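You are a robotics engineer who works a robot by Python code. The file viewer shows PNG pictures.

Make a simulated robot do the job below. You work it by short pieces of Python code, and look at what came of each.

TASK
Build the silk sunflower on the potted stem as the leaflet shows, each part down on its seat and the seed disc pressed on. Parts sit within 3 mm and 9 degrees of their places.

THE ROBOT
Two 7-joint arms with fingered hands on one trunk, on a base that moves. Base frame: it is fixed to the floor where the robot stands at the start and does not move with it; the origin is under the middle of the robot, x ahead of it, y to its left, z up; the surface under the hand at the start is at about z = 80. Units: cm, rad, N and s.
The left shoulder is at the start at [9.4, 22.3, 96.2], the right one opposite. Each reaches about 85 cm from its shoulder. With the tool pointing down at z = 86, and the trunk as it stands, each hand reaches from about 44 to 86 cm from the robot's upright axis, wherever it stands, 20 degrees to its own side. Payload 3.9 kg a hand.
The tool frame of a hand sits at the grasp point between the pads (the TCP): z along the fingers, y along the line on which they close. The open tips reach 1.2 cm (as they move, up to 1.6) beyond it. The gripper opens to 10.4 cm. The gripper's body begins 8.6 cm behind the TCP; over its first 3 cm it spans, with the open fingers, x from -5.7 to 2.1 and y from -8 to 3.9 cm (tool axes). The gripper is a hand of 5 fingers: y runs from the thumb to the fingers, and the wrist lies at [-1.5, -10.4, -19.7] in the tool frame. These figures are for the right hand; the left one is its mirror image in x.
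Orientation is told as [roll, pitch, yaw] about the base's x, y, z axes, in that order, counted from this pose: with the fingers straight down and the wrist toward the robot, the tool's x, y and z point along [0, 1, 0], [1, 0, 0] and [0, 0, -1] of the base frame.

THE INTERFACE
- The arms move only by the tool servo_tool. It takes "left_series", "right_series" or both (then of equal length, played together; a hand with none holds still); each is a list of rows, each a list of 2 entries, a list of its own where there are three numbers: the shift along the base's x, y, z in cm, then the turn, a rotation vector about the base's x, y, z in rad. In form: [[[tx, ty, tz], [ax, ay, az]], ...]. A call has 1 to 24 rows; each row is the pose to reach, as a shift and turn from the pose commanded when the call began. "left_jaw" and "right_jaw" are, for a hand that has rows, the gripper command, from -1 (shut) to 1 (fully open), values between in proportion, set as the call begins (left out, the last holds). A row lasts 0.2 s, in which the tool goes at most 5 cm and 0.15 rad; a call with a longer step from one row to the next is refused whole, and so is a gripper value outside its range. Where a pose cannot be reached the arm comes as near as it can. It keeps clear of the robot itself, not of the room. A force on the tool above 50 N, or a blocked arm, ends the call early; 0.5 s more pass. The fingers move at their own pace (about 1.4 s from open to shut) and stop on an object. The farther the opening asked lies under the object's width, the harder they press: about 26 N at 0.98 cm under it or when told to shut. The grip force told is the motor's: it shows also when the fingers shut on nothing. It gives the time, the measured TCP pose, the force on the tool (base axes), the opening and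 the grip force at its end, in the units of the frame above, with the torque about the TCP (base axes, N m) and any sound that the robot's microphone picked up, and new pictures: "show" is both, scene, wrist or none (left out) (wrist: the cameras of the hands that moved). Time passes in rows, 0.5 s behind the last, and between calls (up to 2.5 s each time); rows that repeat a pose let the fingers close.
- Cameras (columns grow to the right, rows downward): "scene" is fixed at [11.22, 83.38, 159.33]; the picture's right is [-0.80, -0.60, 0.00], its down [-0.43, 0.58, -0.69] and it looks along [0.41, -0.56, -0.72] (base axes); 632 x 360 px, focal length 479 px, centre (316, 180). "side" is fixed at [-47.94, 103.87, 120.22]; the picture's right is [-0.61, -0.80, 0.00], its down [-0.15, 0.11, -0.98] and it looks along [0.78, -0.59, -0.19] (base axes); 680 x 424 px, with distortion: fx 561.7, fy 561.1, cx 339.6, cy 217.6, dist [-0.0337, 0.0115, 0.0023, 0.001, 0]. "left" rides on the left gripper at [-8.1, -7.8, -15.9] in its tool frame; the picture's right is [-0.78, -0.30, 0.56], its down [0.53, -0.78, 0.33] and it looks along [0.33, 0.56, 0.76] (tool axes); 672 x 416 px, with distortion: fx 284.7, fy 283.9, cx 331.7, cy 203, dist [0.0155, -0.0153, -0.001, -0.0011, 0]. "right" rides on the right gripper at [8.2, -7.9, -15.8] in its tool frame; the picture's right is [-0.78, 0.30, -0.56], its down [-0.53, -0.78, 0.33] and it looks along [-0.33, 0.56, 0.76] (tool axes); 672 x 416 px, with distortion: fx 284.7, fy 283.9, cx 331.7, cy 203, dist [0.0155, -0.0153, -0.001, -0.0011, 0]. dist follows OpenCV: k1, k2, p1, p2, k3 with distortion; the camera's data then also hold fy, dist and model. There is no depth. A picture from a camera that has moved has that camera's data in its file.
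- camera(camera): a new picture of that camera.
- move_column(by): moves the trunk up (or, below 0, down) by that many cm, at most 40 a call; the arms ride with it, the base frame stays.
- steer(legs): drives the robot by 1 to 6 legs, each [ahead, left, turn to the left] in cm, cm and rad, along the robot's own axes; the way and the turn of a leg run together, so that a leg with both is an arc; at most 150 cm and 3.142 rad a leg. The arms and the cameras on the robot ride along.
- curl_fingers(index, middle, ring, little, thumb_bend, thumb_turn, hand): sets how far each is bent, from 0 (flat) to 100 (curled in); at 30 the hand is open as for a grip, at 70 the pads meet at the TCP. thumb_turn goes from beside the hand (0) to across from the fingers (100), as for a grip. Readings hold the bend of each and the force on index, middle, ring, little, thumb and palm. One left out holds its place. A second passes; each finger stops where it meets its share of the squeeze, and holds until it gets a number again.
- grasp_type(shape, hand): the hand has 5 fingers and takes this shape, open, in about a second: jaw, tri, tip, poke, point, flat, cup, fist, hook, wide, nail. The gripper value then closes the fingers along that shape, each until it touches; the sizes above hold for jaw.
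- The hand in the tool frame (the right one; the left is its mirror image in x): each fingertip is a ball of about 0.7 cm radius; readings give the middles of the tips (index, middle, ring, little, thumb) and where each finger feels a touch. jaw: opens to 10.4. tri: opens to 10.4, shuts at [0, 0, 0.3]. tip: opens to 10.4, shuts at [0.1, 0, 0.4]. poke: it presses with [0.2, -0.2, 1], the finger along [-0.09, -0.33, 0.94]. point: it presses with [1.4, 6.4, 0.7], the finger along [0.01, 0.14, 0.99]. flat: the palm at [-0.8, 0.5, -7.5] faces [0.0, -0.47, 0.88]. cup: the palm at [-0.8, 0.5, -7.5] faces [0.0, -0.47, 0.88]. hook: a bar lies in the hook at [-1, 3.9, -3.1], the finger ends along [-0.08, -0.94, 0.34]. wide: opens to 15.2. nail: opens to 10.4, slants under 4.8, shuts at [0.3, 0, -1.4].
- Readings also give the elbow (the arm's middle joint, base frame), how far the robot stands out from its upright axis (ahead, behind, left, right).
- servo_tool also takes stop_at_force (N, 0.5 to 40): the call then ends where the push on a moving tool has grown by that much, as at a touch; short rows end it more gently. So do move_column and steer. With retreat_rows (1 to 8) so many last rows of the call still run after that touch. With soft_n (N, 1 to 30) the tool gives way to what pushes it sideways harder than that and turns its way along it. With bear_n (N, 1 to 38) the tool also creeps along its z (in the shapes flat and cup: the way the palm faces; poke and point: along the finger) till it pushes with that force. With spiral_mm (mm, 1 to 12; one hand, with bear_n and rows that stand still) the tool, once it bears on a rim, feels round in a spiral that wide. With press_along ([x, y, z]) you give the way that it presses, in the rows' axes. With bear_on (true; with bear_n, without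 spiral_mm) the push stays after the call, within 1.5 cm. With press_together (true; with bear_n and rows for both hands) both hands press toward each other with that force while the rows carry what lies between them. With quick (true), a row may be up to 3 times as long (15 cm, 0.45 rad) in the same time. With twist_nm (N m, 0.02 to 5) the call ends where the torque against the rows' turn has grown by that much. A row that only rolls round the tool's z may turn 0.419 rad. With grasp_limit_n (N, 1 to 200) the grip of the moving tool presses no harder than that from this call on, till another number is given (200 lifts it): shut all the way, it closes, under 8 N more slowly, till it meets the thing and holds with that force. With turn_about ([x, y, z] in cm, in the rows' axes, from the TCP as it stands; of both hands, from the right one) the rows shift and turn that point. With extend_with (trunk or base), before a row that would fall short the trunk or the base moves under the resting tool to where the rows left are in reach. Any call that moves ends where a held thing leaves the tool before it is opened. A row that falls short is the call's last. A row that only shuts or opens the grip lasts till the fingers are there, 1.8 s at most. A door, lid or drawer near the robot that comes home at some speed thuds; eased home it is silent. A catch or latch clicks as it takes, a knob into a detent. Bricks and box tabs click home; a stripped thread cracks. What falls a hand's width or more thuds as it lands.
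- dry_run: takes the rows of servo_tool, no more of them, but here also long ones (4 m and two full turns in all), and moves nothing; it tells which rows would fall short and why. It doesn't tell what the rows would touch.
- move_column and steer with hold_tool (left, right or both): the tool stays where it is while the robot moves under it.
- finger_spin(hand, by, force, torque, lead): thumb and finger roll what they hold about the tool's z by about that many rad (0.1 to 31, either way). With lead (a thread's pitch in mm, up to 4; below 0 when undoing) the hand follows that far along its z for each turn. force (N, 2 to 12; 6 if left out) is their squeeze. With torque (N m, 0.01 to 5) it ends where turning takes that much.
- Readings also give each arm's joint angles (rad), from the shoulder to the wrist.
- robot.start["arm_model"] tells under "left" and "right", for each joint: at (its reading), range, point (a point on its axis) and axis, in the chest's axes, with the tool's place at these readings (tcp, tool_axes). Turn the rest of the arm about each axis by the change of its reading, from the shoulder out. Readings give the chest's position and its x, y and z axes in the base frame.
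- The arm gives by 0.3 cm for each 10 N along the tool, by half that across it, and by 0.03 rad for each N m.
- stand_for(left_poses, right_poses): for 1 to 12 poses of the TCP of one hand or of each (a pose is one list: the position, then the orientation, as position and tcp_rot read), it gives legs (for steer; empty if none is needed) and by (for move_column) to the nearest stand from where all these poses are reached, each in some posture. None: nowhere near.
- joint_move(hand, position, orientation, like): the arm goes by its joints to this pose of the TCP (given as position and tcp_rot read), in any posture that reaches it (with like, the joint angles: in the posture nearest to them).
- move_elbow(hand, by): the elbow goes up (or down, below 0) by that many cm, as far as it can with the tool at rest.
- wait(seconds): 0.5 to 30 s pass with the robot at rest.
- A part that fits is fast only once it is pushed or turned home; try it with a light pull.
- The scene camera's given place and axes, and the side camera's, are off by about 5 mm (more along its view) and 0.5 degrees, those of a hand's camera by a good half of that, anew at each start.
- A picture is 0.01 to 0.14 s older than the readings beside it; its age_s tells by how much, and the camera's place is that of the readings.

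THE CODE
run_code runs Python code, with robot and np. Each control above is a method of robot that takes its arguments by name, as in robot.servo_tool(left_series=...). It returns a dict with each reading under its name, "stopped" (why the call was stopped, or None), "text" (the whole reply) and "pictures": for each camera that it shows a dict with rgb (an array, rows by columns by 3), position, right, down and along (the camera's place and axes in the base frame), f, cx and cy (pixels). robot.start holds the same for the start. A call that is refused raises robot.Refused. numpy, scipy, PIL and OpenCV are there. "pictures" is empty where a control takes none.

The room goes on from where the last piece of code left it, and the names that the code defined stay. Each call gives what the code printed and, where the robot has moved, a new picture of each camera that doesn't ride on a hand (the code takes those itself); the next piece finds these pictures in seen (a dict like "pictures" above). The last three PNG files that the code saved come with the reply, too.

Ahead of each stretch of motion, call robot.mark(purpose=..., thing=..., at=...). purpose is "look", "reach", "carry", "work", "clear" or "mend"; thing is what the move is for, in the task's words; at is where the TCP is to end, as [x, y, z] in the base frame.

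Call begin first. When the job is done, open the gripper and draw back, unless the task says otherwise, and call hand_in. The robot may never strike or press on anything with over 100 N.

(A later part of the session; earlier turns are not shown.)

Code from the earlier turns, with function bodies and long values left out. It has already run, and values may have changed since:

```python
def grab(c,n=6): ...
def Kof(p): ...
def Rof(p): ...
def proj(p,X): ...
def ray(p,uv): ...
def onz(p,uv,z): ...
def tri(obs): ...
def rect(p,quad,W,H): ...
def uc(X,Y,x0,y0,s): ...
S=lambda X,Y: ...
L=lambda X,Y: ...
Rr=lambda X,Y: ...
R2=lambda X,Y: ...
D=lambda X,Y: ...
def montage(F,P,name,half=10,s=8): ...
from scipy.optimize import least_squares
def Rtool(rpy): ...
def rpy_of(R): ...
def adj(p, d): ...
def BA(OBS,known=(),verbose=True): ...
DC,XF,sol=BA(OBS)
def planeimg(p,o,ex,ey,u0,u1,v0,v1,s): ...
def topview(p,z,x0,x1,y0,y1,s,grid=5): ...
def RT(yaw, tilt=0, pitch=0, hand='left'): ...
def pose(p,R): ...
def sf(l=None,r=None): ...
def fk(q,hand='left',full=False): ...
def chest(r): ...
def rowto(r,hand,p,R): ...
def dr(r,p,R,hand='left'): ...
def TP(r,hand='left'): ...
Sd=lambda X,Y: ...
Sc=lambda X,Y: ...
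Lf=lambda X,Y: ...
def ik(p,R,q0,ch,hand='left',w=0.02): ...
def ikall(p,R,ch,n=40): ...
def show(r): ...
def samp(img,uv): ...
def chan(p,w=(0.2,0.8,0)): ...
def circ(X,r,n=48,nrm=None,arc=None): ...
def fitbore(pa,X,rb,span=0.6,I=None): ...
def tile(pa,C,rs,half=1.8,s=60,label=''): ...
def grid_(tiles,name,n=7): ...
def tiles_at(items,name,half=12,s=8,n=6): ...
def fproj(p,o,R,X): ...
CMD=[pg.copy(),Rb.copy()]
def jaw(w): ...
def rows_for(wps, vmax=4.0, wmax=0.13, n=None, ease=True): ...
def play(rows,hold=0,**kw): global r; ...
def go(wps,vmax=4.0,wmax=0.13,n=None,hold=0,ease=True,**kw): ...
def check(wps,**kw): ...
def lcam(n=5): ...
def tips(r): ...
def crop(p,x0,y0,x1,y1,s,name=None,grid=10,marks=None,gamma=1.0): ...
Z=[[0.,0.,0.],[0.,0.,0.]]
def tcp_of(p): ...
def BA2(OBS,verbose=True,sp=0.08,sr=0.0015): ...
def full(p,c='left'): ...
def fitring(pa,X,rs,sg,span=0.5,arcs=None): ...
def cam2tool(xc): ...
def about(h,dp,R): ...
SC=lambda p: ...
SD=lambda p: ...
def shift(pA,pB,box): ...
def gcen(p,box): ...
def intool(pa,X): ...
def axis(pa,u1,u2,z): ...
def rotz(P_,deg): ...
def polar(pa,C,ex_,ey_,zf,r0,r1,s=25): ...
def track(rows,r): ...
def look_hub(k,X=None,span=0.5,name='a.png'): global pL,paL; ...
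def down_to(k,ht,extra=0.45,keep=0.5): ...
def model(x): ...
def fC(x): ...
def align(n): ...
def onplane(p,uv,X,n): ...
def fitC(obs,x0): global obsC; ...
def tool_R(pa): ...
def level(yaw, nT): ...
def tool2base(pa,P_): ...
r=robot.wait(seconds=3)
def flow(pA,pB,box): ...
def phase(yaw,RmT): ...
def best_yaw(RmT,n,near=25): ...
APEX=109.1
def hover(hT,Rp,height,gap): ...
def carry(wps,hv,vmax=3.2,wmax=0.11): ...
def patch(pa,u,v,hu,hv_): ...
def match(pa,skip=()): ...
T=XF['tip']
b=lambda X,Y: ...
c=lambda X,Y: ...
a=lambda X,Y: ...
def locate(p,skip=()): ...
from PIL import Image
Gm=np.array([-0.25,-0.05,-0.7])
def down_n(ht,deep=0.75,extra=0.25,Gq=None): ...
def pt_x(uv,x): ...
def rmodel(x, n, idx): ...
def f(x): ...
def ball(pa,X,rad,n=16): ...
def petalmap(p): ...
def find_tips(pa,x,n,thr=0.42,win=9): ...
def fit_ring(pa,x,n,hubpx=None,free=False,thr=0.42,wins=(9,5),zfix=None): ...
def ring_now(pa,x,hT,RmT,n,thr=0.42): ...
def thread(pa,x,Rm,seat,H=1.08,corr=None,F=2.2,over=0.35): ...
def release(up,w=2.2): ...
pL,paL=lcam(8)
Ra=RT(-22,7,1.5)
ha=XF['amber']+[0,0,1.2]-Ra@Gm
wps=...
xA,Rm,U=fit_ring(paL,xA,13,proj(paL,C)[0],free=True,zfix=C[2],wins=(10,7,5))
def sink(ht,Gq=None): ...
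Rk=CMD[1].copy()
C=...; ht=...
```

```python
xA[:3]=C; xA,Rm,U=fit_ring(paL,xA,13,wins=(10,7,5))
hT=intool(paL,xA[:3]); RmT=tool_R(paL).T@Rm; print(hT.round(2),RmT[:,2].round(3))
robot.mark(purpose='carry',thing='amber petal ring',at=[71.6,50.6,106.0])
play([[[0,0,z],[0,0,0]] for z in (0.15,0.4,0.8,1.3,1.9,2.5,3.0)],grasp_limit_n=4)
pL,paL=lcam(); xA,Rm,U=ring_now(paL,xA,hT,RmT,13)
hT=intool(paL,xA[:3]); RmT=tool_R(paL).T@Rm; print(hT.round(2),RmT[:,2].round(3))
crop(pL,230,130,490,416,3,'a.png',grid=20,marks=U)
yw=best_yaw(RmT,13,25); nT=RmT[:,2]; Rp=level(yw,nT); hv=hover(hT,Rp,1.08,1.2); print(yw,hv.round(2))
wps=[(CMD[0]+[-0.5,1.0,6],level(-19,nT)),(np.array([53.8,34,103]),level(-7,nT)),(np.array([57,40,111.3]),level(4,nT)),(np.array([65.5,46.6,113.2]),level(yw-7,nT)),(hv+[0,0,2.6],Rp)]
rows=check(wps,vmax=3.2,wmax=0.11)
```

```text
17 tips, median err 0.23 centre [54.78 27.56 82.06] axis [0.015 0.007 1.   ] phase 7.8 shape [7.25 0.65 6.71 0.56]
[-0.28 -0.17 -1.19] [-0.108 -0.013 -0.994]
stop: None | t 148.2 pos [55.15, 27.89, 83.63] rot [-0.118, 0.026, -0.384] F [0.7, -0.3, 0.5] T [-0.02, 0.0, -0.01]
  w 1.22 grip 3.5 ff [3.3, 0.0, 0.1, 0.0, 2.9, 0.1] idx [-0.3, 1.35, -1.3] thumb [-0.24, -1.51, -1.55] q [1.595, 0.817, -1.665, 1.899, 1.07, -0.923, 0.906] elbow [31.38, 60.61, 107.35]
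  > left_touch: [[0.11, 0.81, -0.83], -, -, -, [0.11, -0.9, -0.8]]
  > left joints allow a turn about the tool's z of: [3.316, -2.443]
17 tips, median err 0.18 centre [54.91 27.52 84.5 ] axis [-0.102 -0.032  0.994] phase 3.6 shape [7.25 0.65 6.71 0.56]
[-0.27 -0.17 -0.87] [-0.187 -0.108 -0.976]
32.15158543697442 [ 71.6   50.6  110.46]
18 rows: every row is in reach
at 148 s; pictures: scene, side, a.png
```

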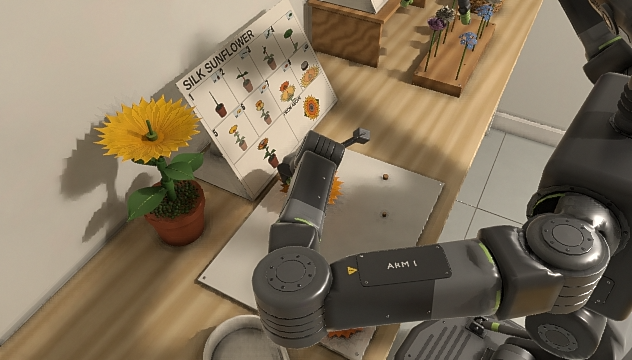

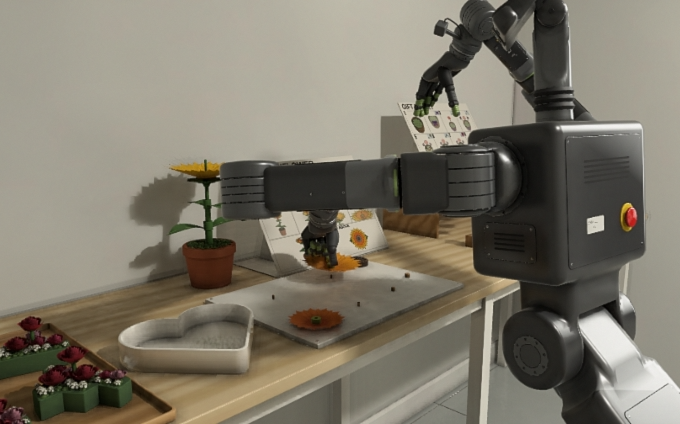

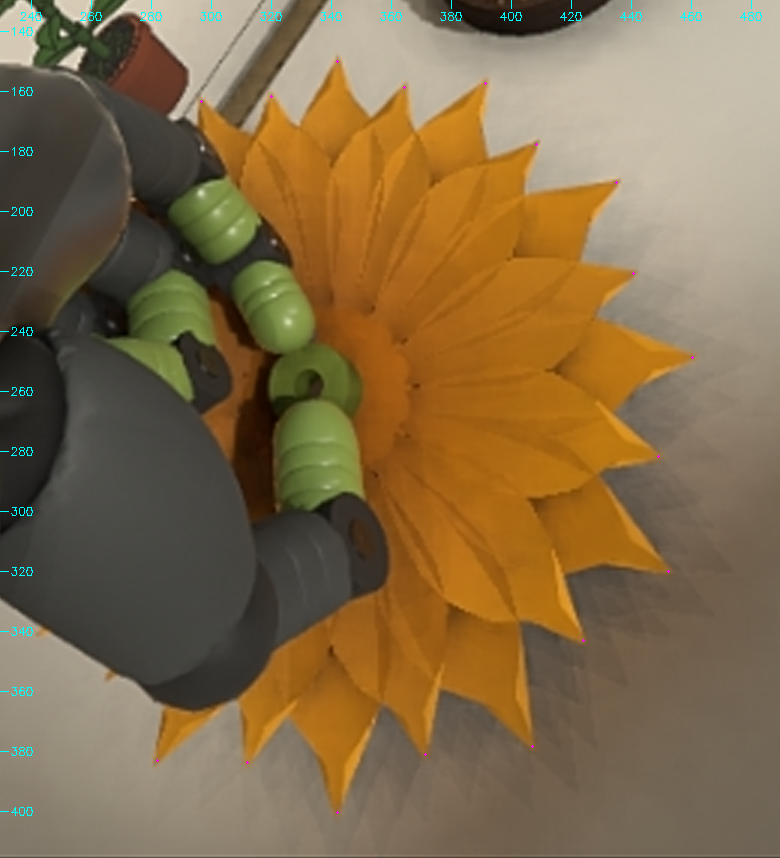

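```python
pL,paL=lcam(10); xA,Rm,U=ring_now(paL,xA,hT,RmT,13)
hT=intool(paL,xA[:3]); RmT=tool_R(paL).T@Rm; print(hT.round(2),RmT[:,2].round(3), xA[:3].round(2))
crop(paL,300,215,370,305,12,'a.png',gamma=0.6,marks=np.vstack([proj(paL,circ(xA[:3],0.9,36,Rm[:,2])),proj(paL,circ(xA[:3],0.35,18,Rm[:,2]))]))
pD=grab('side',10); crop(pD,295,235,370,290,13,'b.png',gamma=0.6)
```

```text
17 tips, median err 0.17 centre [54.92 27.52 84.5 ] axis [-0.101 -0.032  0.994] phase 3.6 shape [7.25 0.65 6.71 0.56]
[-0.27 -0.16 -0.87] [-0.187 -0.107 -0.977] [54.92 27.52 84.5 ]
at 148 s; pictures: a.png, b.png
```

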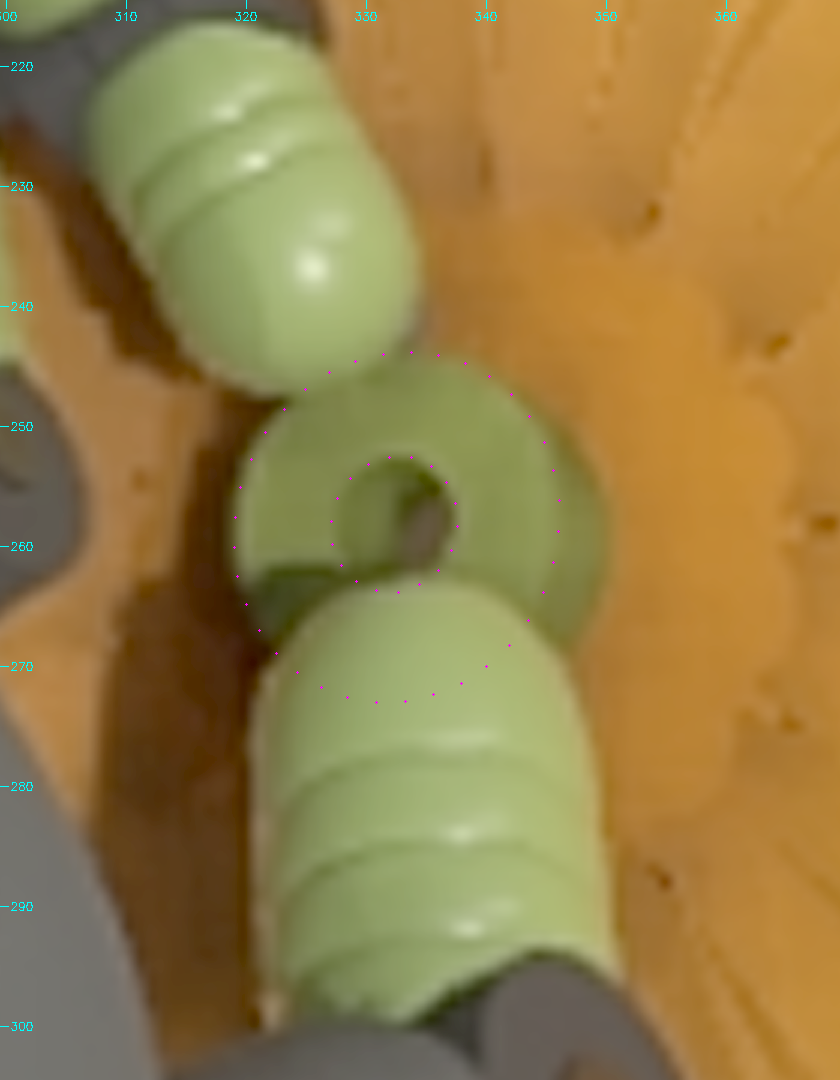

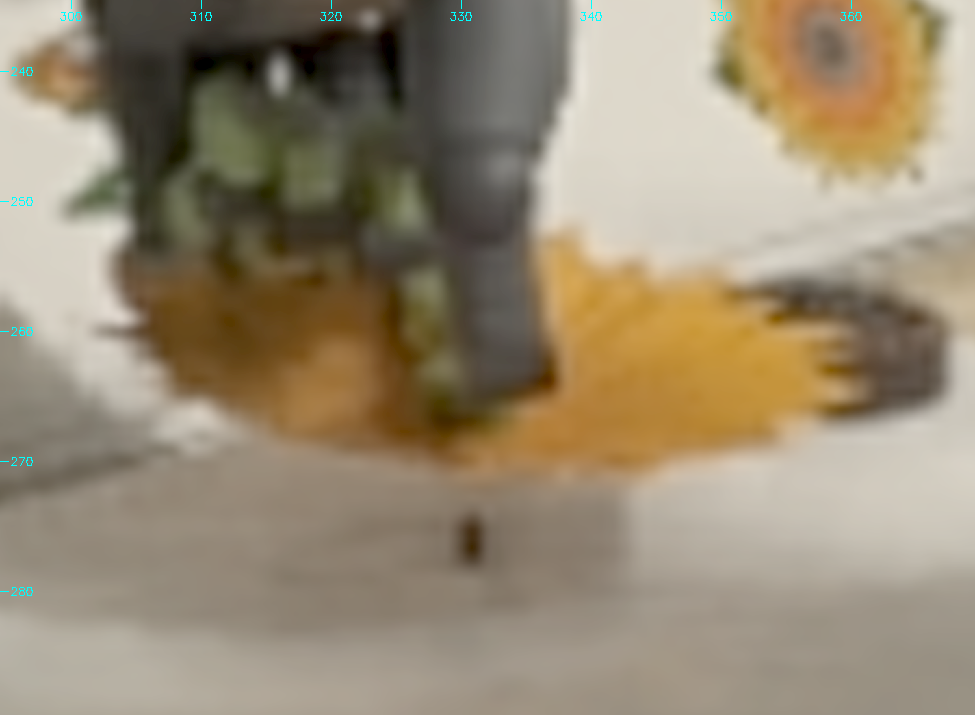

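```python
robot.mark(purpose='mend',thing='amber petal ring',at=[53.3,35.0,80.9])
Rb=RT(-17,7,1.5)
go([(np.array([54.3,31,83.8]),RT(-20,7,1.5)),(np.array([53.4,34.6,83.0]),Rb),(np.array([53.3,35.0,81.7]),Rb)],vmax=1.6)
play([[[0,0,z],[0,0,0]] for z in (-0.25,-0.5,-0.7,-0.9)],stop_at_force=2.0); CMD[1]=Rb
pL,paL=lcam(); xA,Rm,U=ring_now(paL,xA,hT,RmT,13)
hT=intool(paL,xA[:3]); RmT=tool_R(paL).T@Rm; print(hT.round(2),RmT[:,2].round(3))
crop(pL,230,130,490,416,3,'a.png',grid=20,marks=U)
```

```text
stop: None | t 150.0 pos [53.21, 35.24, 81.5] rot [-0.124, 0.025, -0.295] F [-0.4, -0.1, -0.7] T [0.0, -0.02, 0.01]
  w 1.22 grip 2.7 ff [3.4, 0.1, 0.1, 0.1, 2.9, 0.0] idx [-0.37, 1.22, -1.29] thumb [-0.24, -1.51, -1.55] q [1.555, 1.021, -1.695, 1.97, 1.03, -0.855, 0.894] elbow [26.49, 64.98, 106.84]
  > left_touch: [[0.14, 0.82, -0.74], -, -, -, [0.11, -0.98, -0.82]]
  > left joints allow a turn about the tool's z of: [3.316, -2.443]
stop: stopped in row 4 (left hand): the force on the tool changed by as much as was asked; the commanded pose now lies on the row's line, as far along as the tool got | t 151.3 pos [53.47, 35.12, 81.04] rot [-0.125, 0.029, -0.296] F [-1.3, -0.2, 0.8] T [0.0, -0.02, -0.02]
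  w 1.23 grip 2.5 ff [2.6, 0.0, 0.0, 0.0, 2.7, 0.0] idx [-0.38, 1.3, -1.47] thumb [-0.24, -1.51, -1.55] q [1.545, 1.018, -1.695, 1.963, 1.021, -0.85, 0.895] elbow [26.62, 65.19, 107.12]
  > left_touch: [[-0.02, 0.63, -0.91], -, -, -, [0.07, -0.92, -0.79]]
  > left joints allow a turn about the tool's z of: [3.316, -2.443]
  > stopped in row 4 (left hand): the force on the tool changed by as much as was asked; the commanded pose now lies on the row's line, as far along as the tool got
17 tips, median err 0.19 centre [53.19 34.87 82.01] axis [ 0.004 -0.006  1.   ] phase 6.3 shape [7.25 0.65 6.71 0.56]
[-0.28 -0.18 -1.02] [-0.127 -0.02  -0.992]
at 151 s; pictures: scene, side, a.png
```

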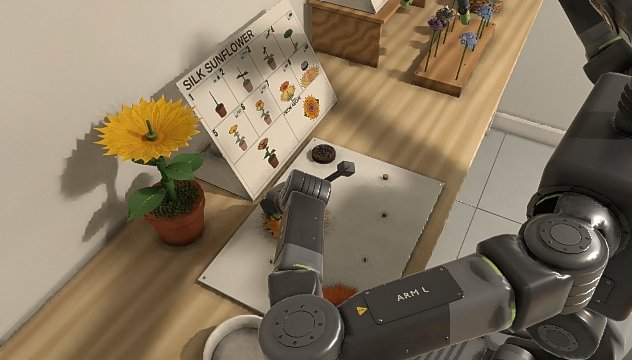

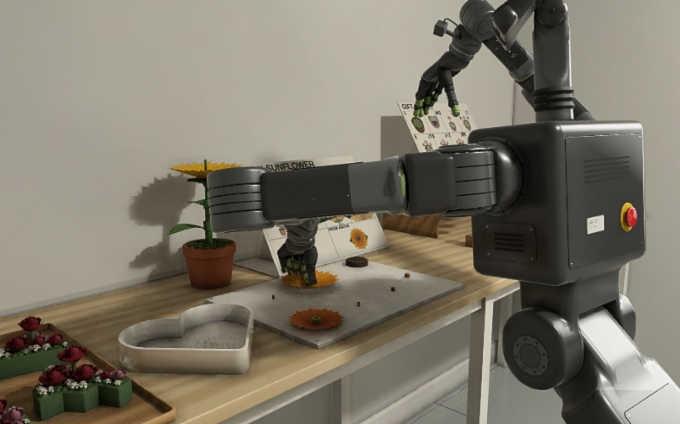

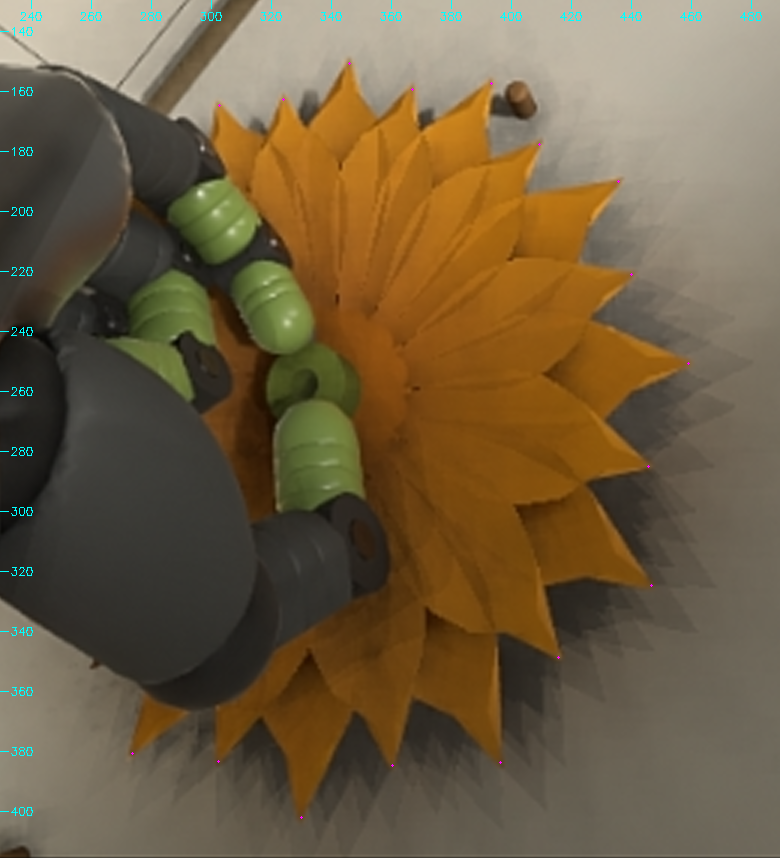

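```python
play([[[0,0,z],[0,0,0]] for z in (-0.1,-0.2)],hold=2,left_jaw=-1,grasp_limit_n=1,bear_n=4,press_along=[0,0,-1]); CMD[1]=Rb
pL,paL=lcam(); xA,Rm,U=ring_now(paL,xA,hT,RmT,13)
hT=intool(paL,xA[:3]); RmT=tool_R(paL).T@Rm; print(hT.round(2),RmT[:,2].round(3))
play([Z]*3,left_jaw=-1,grasp_limit_n=4.5,bear_n=3,press_along=[0,0,-1]); CMD[1]=Rb
pL,paL=lcam(); xA,Rm,U=ring_now(paL,xA,hT,RmT,13)
hT=intool(paL,xA[:3]); RmT=tool_R(paL).T@Rm; print(hT.round(2),RmT[:,2].round(3))
robot.mark(purpose='carry',thing='amber petal ring',at=[71.6,50.6,106.0])
play([[[0,0,z],[0,0,0]] for z in (0.2,0.5,1.0,1.6,2.2)])
pL,paL=lcam(); xA,Rm,U=ring_now(paL,xA,hT,RmT,13)
hT=intool(paL,xA[:3]); RmT=tool_R(paL).T@Rm; print(hT.round(2),RmT[:,2].round(3))
crop(paL,300,215,370,305,12,'a.png',gamma=0.6,marks=np.vstack([proj(paL,circ(xA[:3],0.9,36,Rm[:,2])),proj(paL,circ(xA[:3],0.35,18,Rm[:,2]))]))
```

```text
stop: None | t 152.5 pos [53.46, 35.04, 80.99] rot [-0.123, 0.021, -0.297] F [1.4, 0.0, 4.1] T [-0.02, -0.03, -0.03]
  w 1.37 grip 1.7 ff [3.6, 0.1, 0.0, 0.1, 1.3, 0.0] idx [-0.46, 1.2, -1.35] thumb [-0.29, -1.56, -1.49] q [1.538, 1.018, -1.693, 1.963, 1.011, -0.845, 0.899] elbow [26.28, 65.07, 106.96]
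  > left_touch: [[-0.09, 0.67, -1.02], -, -, -, [-0.2, -1.0, -1.19]]
  > left joints allow a turn about the tool's z of: [3.316, -2.443]
17 tips, median err 0.19 centre [53.17 34.96 82.04] axis [0.007 0.002 1.   ] phase 6.2 shape [7.25 0.65 6.71 0.56]
[-0.26 -0.22 -1.17] [-0.118 -0.017 -0.993]
stop: None | t 153.4 pos [53.41, 35.05, 81.02] rot [-0.123, 0.024, -0.299] F [-0.4, -1.1, 3.5] T [-0.02, 0.03, 0.0]
  w 1.25 grip 4.6 ff [5.2, 0.0, 0.0, 0.1, 5.8, 0.0] idx [-0.32, 1.35, -1.41] thumb [-0.26, -1.46, -1.49] q [1.538, 1.018, -1.693, 1.963, 1.016, -0.845, 0.895] elbow [26.43, 64.84, 106.55]
  > left_touch: [[-0.01, 0.73, -0.92], -, -, -, [-0.16, -0.94, -1.02]]
  > left joints allow a turn about the tool's z of: [3.316, -2.443]
17 tips, median err 0.17 centre [53.18 34.98 82.04] axis [ 0.005 -0.     1.   ] phase 6.8 shape [7.25 0.65 6.71 0.56]
[-0.24 -0.18 -1.14] [-0.121 -0.019 -0.992]
stop: None | t 154.8 pos [53.4, 35.13, 82.78] rot [-0.124, 0.027, -0.297] F [-0.3, -0.6, -0.9] T [-0.03, -0.01, -0.01]
  w 1.18 grip 4.2 ff [3.4, 0.0, 0.0, 0.1, 3.4, 0.0] idx [-0.32, 1.35, -1.41] thumb [-0.26, -1.46, -1.49] q [1.573, 1.026, -1.672, 1.981, 1.061, -0.885, 0.878] elbow [26.27, 65.06, 107.65]
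  > left_touch: [[0.03, 0.68, -0.91], -, -, -, [-0.01, -0.88, -0.84]]
  > left joints allow a turn about the tool's z of: [3.316, -2.443]
16 tips, median err 0.23 centre [53.13 35.06 83.88] axis [-0.008 -0.031  0.999] phase 6.9 shape [7.25 0.65 6.71 0.56]
[-0.24 -0.18 -1.04] [-0.155 -0.026 -0.988]
at 155 s; pictures: scene, side, a.png
```

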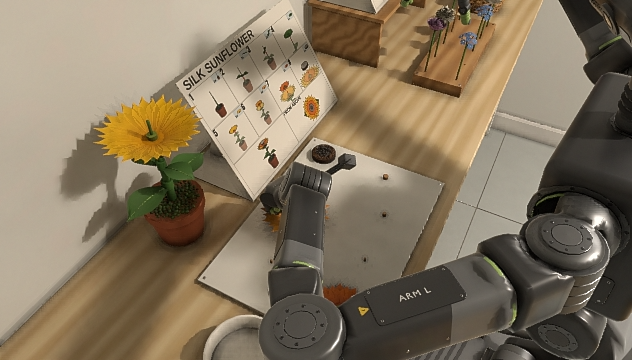

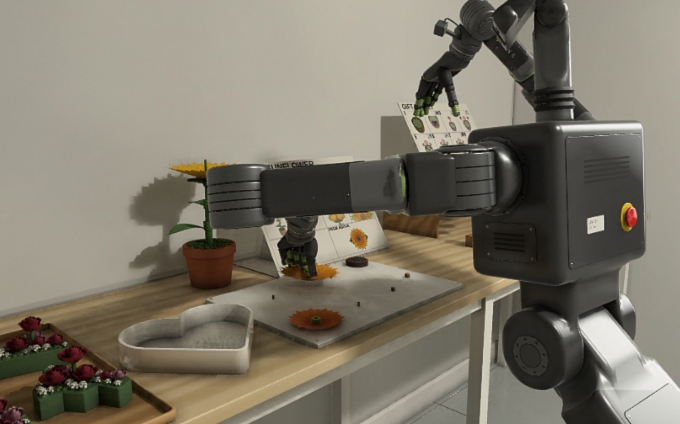

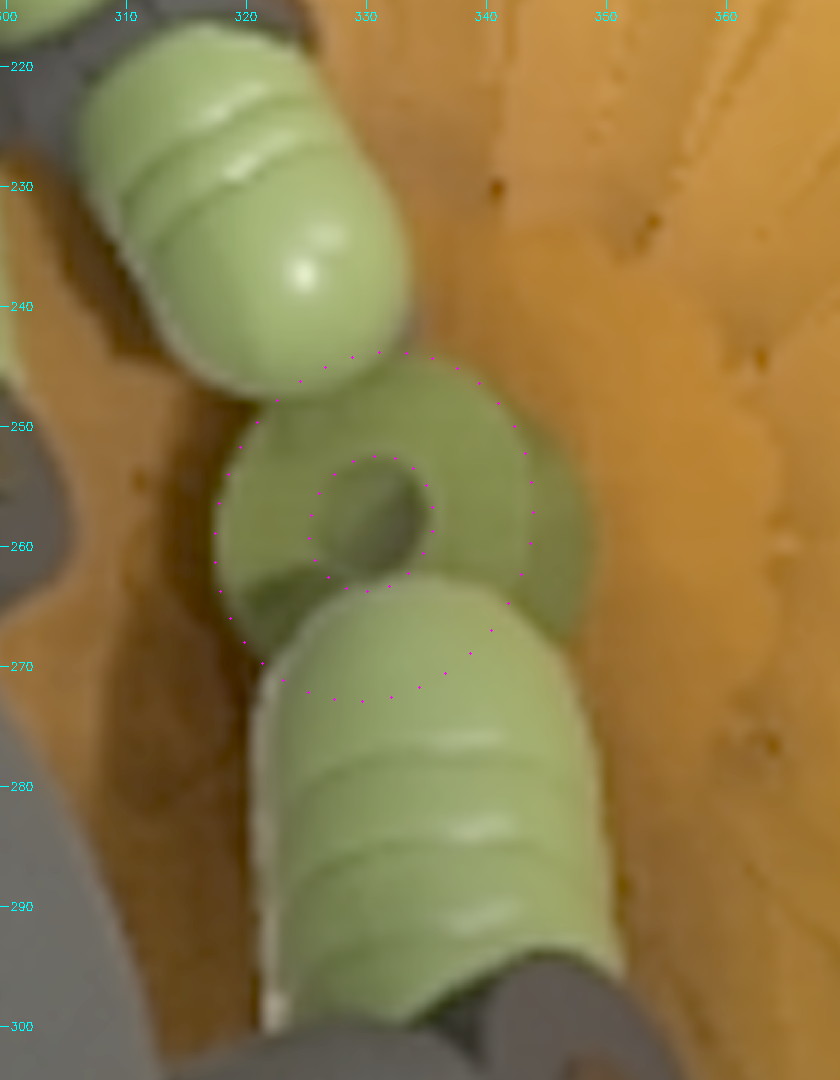

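```python
nT=RmT[:,2]+[-0.02,-0.005,0]; nT/=np.linalg.norm(nT)
yw=best_yaw(RmT,13,25)-1; Rp=level(yw,nT); hv=hover(hT,Rp,1.08,1.2); print(yw,hv.round(2))
wps=[(CMD[0]+[-0.2,0.5,6],level(-14,nT)),(np.array([53,38,103]),level(0,nT)),(np.array([56.5,42.5,111.6]),level(11,nT)),(np.array([65.5,47.6,113.2]),level(yw-7,nT)),(hv+[0,0,2.6],Rp)]
rows=check(wps,vmax=3.2,wmax=0.11)
if len(rows)<=20:
    carry(wps,hv)
    pL,paL=lcam(8); pD=grab('side',10); pS=grab('scene',10)
    pa=locate(pL); xA,Rm,U=ring_now(pa,xA,hT,RmT,13)
    hT=intool(pa,xA[:3]); RmT=tool_R(pa).T@Rm; print(hT.round(2),RmT[:,2].round(3))
    B=xA[:3]-1.08*Rm[:,2]; print('bottom',B.round(2),'off',(B-T).round(2),'| tcp',tool2base(pa,[0,0,0]).round(2),'cmd',CMD[0].round(2))
    crop(pL,200,105,672,416,2,'a.png',grid=20,marks=np.vstack([U,proj(pa,rmodel(xA,13,np.arange(26))[0])]))
    sd_=SD(pD); sc_=SC(pS)
    crop(pD,185,140,225,170,24,'b.png',gamma=0.7,marks=np.vstack([proj(sd_,circ(B,2.0,24,Rm[:,2])),proj(sd_,B),proj(sd_,circ(T,0.29,8)),proj(sd_,[T[0],T[1],APEX])]))
    crop(pS,95,80,195,150,10,'c.png',gamma=0.7,marks=np.vstack([proj(sc_,rmodel(xA,13,np.arange(26))[0]),proj(sc_,xA[:3])]))
```

```text
32.694915448155776 [ 71.69  50.6  110.31]
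17 rows: every row is in reach
21 rows
stop: None | t 160.0 pos [71.36, 50.77, 110.19] rot [-0.169, 0.032, 0.569] F [-0.5, 0.2, -0.4] T [0.01, -0.02, -0.02]
  w 1.12 grip 4.1 ff [4.6, 0.0, 0.0, 0.0, 4.6, 0.0] idx [-0.33, 1.21, -1.42] thumb [-0.18, -1.51, -1.53] q [2.0, 0.674, -1.511, 0.988, 1.258, -1.419, 0.925] elbow [33.16, 57.07, 119.1]
  > left_touch: [[0.12, 0.67, -0.72], -, -, -, [0.09, -0.95, -0.76]]
  > left joints allow a turn about the tool's z of: [1.222, -0.698]
located on 6 patches [ 0.043  0.049  0.173  0.001 -0.001 -0.   ] rms 0.21
5 tips, median err 0.07 centre [ 71.33  50.65 111.03] axis [ 0.014 -0.085  0.996] phase 52.9 shape [7.25 0.65 6.71 0.56]
[-0.23 -0.25 -1.01] [-0.249 -0.065 -0.966]
bottom [ 71.31  50.74 109.95] off [-0.28  0.27  1.11] | tcp [ 71.48  50.81 109.99] cmd [ 71.69  50.6  110.31]
at 160 s; pictures: scene, side, a.png, b.png, c.png
```

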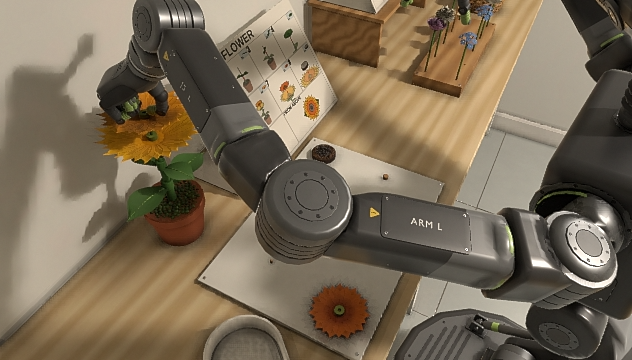

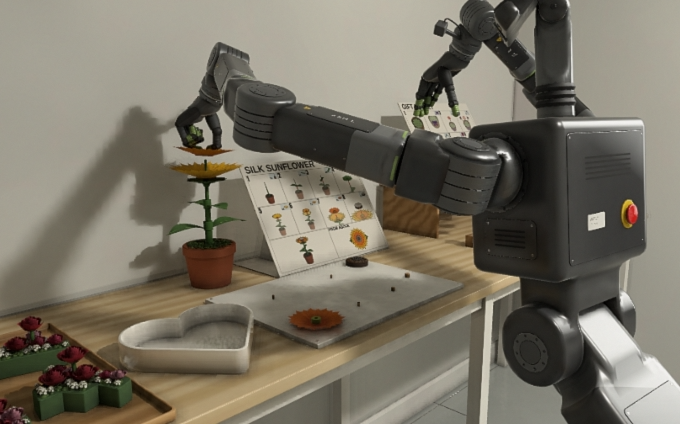

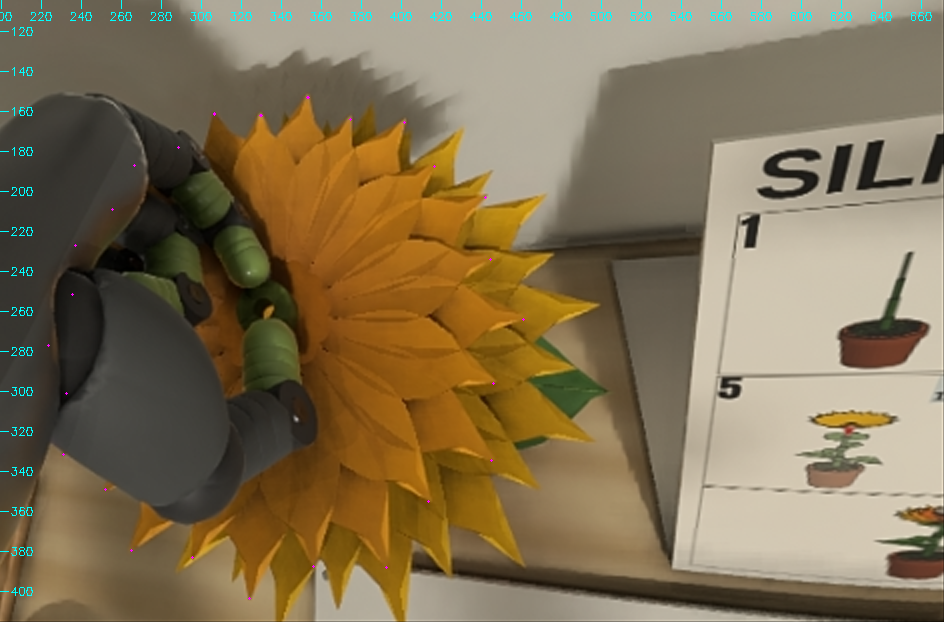

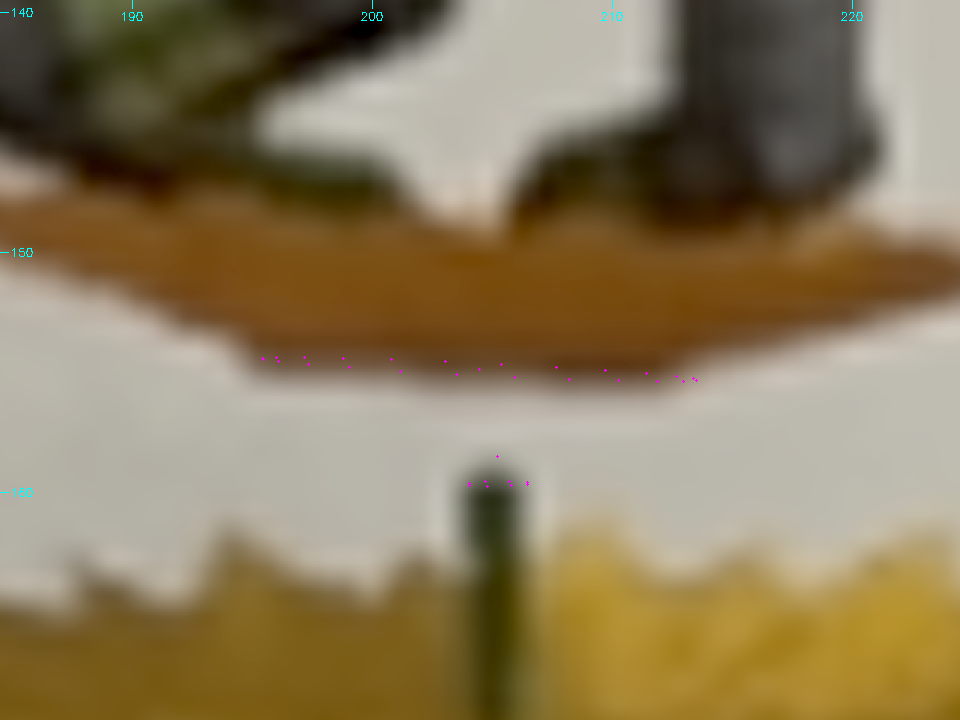

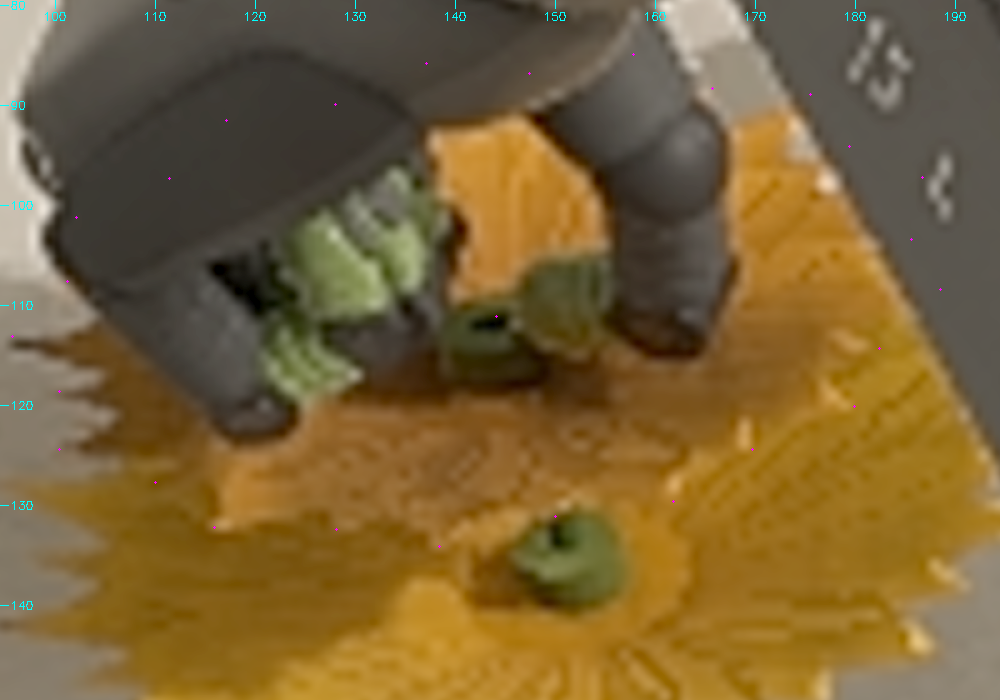

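```python
def hue_map(p,lo,hi):
    a=p['f32']; sat=(a[...,0]-a[...,2])/(a[...,0]+a[...,2]+12); g=(a[...,1]+3)/(a[...,0]+3)
    return np.minimum(sat,0.42+(hi-g)*3)
a=pL['f32']
for nm,(u,v) in dict(amb=(420,270),amb2=(350,190),amb3=(380,360),yel=(470,215),yel2=(450,370),yel3=(395,400)).items(): print(nm,a[v,u].round(),(a[v,u,1]/a[v,u,0]).round(2))
pm0=petalmap
petalmap=lambda p:hue_map(p,0,0.69)
xA,Rm,U=fit_ring(pa,xA,13,wins=(7,5,4))
hT=intool(pa,xA[:3]); RmT=tool_R(pa).T@Rm; print(hT.round(2),RmT[:,2].round(3))
B=xA[:3]-1.08*Rm[:,2]; print('bottom',B.round(2),'off',(B-T).round(2),proj(sd_,B),proj(sd_,T),proj(sc_,xA[:3]))
crop(pL,250,140,490,416,3,'a.png',grid=20,marks=U)
crop(paL,300,215,370,305,12,'b.png',gamma=0.5,marks=np.vstack([proj(pa,circ(xA[:3],0.9,36,Rm[:,2])),proj(pa,circ(xA[:3],0.35,18,Rm[:,2]))]))
```

```text
amb [176. 113.  24.] 0.64
amb2 [174. 110.  32.] 0.64
amb3 [144.  89.  20.] 0.62
yel [155. 148. 132.] 0.96
yel2 [157. 114.  14.] 0.72
yel3 [149. 106.  16.] 0.71
15 tips, median err 0.41 centre [ 71.26  50.61 111.04] axis [ 0.033 -0.064  0.997] phase 53.7 shape [7.25 0.65 6.71 0.56]
[-0.23 -0.33 -1.01] [-0.241 -0.038 -0.97 ]
bottom [ 71.22  50.68 109.96] off [-0.38  0.2   1.12] [[204.91554353 154.87428066]] [[205.27020553 159.66234502]] [[144.61816893 111.12344725]]
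at 160 s; pictures: a.png, b.png
```

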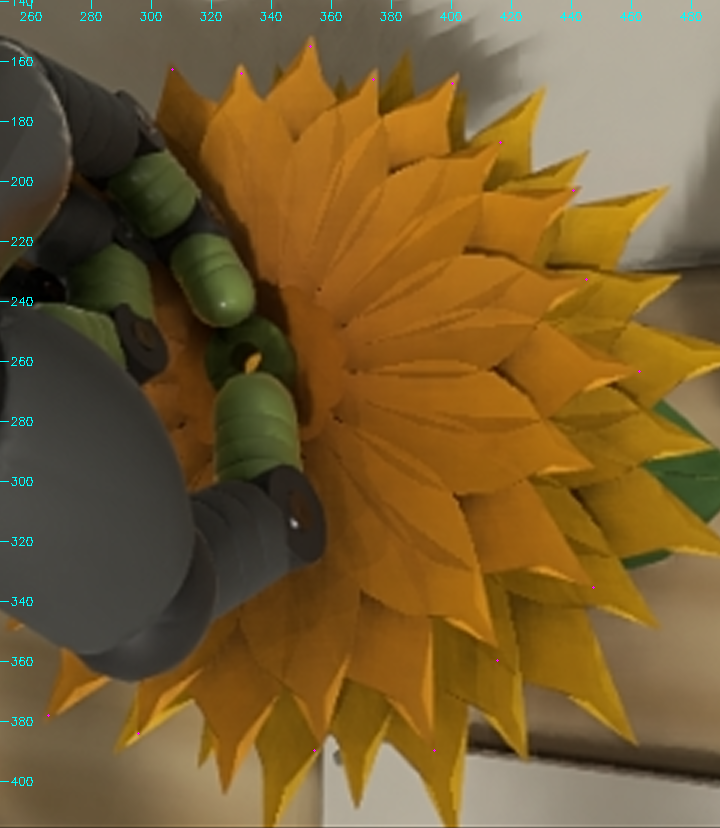

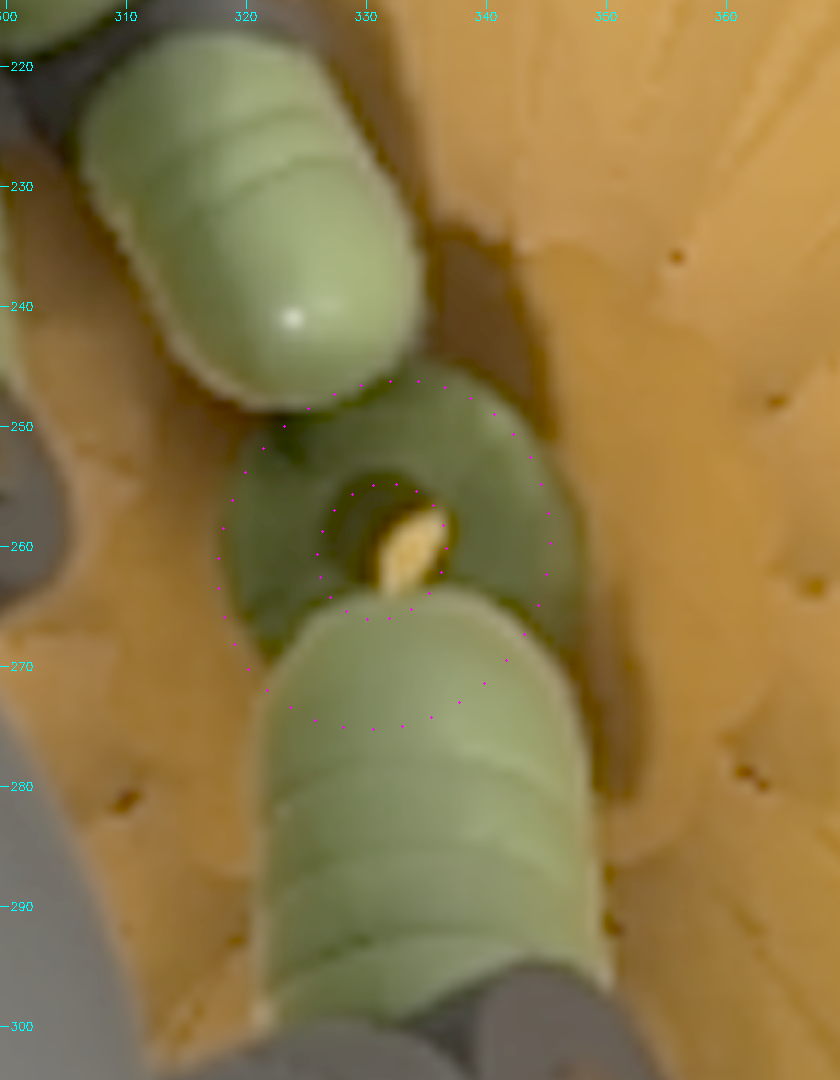

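```python
petalmap=pm0
tp=np.array([(172,68),(240,62),(310,35),(376,68),(457,73),(495,147),(581,186),(588,279),(632,370),(592,471),(591,584),(496,646),(431,744),(323,742),(223,796),(135,737),(48,718)],float)/3+[250,140]-0.5
def fit_manual(pa,x,n,U,hubpx=None,w=2):
    uv=proj(pa,rmodel(x,n,np.arange(2*n))[0]); ii=[int(np.argmin(np.linalg.norm(uv-u,axis=1))) for u in U]
    def f(y):
        xx=np.r_[y,x[6:]]; e=(proj(pa,rmodel(xx,n,ii)[0])-U).ravel()
        return e if hubpx is None else np.r_[e,w*(proj(pa,xx[:3])[0]-hubpx)]
    s=least_squares(f,x[:6],loss='soft_l1',f_scale=0.7); x=np.r_[s.x,x[6:]]; R=rmodel(x,n,[0])[1]
    print(ii,'rms',np.sqrt(np.mean(s.fun**2)).round(2),x[:3].round(2),R[:,2].round(3),'hub px',proj(pa,x[:3]).round(1)); return x,R
xA,Rm=fit_manual(pa,xA,13,tp)
hT=intool(pa,xA[:3]); RmT=tool_R(pa).T@Rm; print(hT.round(2),RmT[:,2].round(3))
B=xA[:3]-1.08*Rm[:,2]; print('bottom',B.round(2),'off',(B-T).round(2),proj(sd_,B),proj(sd_,T),proj(sc_,xA[:3]))
crop(pS,130,100,165,145,20,'c.png',gamma=0.6,marks=np.vstack([proj(sc_,circ(xA[:3],0.9,24,Rm[:,2])),proj(sc_,xA[:3]),proj(sc_,circ(np.r_[T[:2],105.95],0.9,24))]))
```

```text
[24, 23, 22, 21, 20, 19, 18, 17, 16, 15, 14, 13, 12, 11, 10, 9, 8] rms 0.95 [ 71.35  50.61 111.15] [ 0.009 -0.078  0.997] hub px [[330.8 258.5]]
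[-0.3  -0.25 -1.11] [-0.24  -0.066 -0.969]
bottom [ 71.34  50.7  110.07] off [-0.26  0.22  1.23] [[204.59672183 154.35481327]] [[205.27020553 159.66234502]] [[144.06073819 110.38181535]]
at 160 s; pictures: c.png
```

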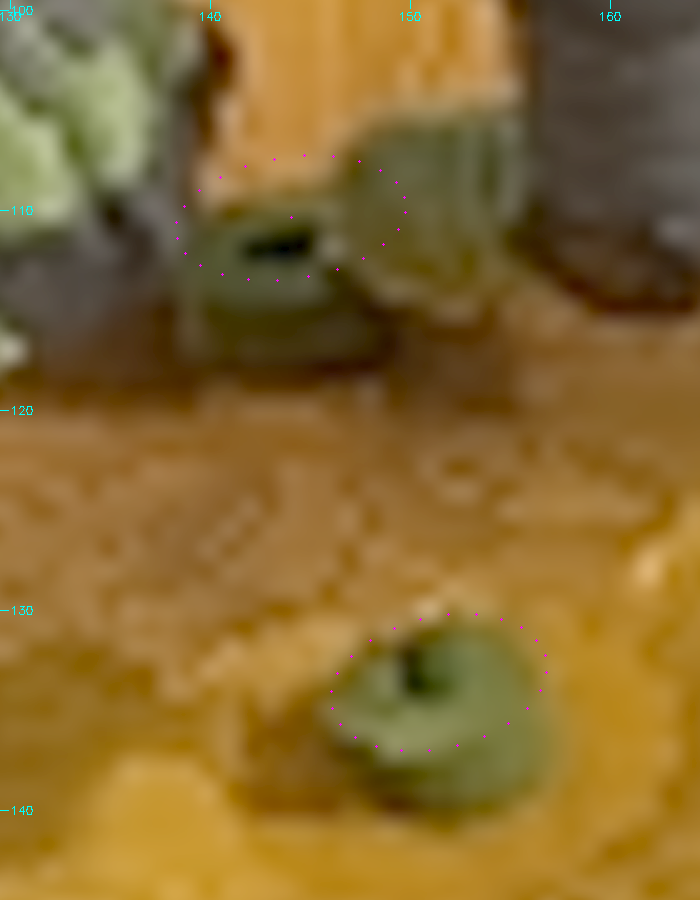

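```python
hT=np.array([-0.22,-0.2,-0.95]); hB=hT-1.08*RmT[:,2]
R2=align(Rm[:,2]).T@CMD[1]
p2,_=about(hB,[0.22,-0.29,-0.25],R2)
go([(p2,R2)],n=4,grasp_limit_n=3.5)
pL,paL=lcam(8); pD=grab('side',10); pS=grab('scene',10)
pa=locate(pL); Cc=tool2base(pa,hT); Rm=tool_R(pa)@RmT; B=tool2base(pa,hB)
print('bottom',B.round(2),'off',(B-T).round(2),'axis',Rm[:,2].round(3),proj(sd_,B),proj(sc_,Cc))
crop(pL,250,140,490,416,3,'a.png',grid=20,marks=np.vstack([tp,proj(pa,circ(Cc,0.9,24,Rm[:,2]))]))
crop(pD,185,140,225,170,24,'b.png',gamma=0.7,marks=np.vstack([proj(sd_,circ(B,2.0,24,Rm[:,2])),proj(sd_,B),proj(sd_,circ(T,0.29,8)),proj(sd_,[T[0],T[1],APEX])]))
crop(pS,130,100,165,145,20,'c.png',gamma=0.6,marks=np.vstack([proj(sc_,circ(Cc,0.9,24,Rm[:,2])),proj(sc_,Cc),proj(sc_,circ(np.r_[T[:2],105.95],0.9,24))]))
```

```text
stop: None | t 161.3 pos [71.74, 50.43, 109.88] rot [-0.244, 0.064, 0.562] F [-0.1, -0.1, 0.1] T [0.01, -0.03, 0.0]
  w 1.09 grip 3.7 ff [2.9, 0.0, 0.0, 0.0, 2.9, 0.1] idx [-0.51, 1.25, -1.3] thumb [-0.36, -1.48, -1.49] q [1.977, 0.686, -1.475, 0.976, 1.3, -1.393, 0.932] elbow [32.94, 57.38, 118.36]
  > left_touch: [[0.0, 0.7, -0.85], -, -, -, [-0.01, -1.0, -0.79]]
  > left joints allow a turn about the tool's z of: [1.222, -0.698]
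located on 8 patches [-0.037  0.062  0.037 -0.    -0.     0.   ] rms 0.29
bottom [ 71.6   50.35 109.65] off [ 0.01 -0.13  0.8 ] axis [-0.002  0.001  1.   ] [[205.62660538 156.07563003]] [[144.98230614 111.05168299]]
at 161 s; pictures: scene, side, a.png, b.png, c.png
```

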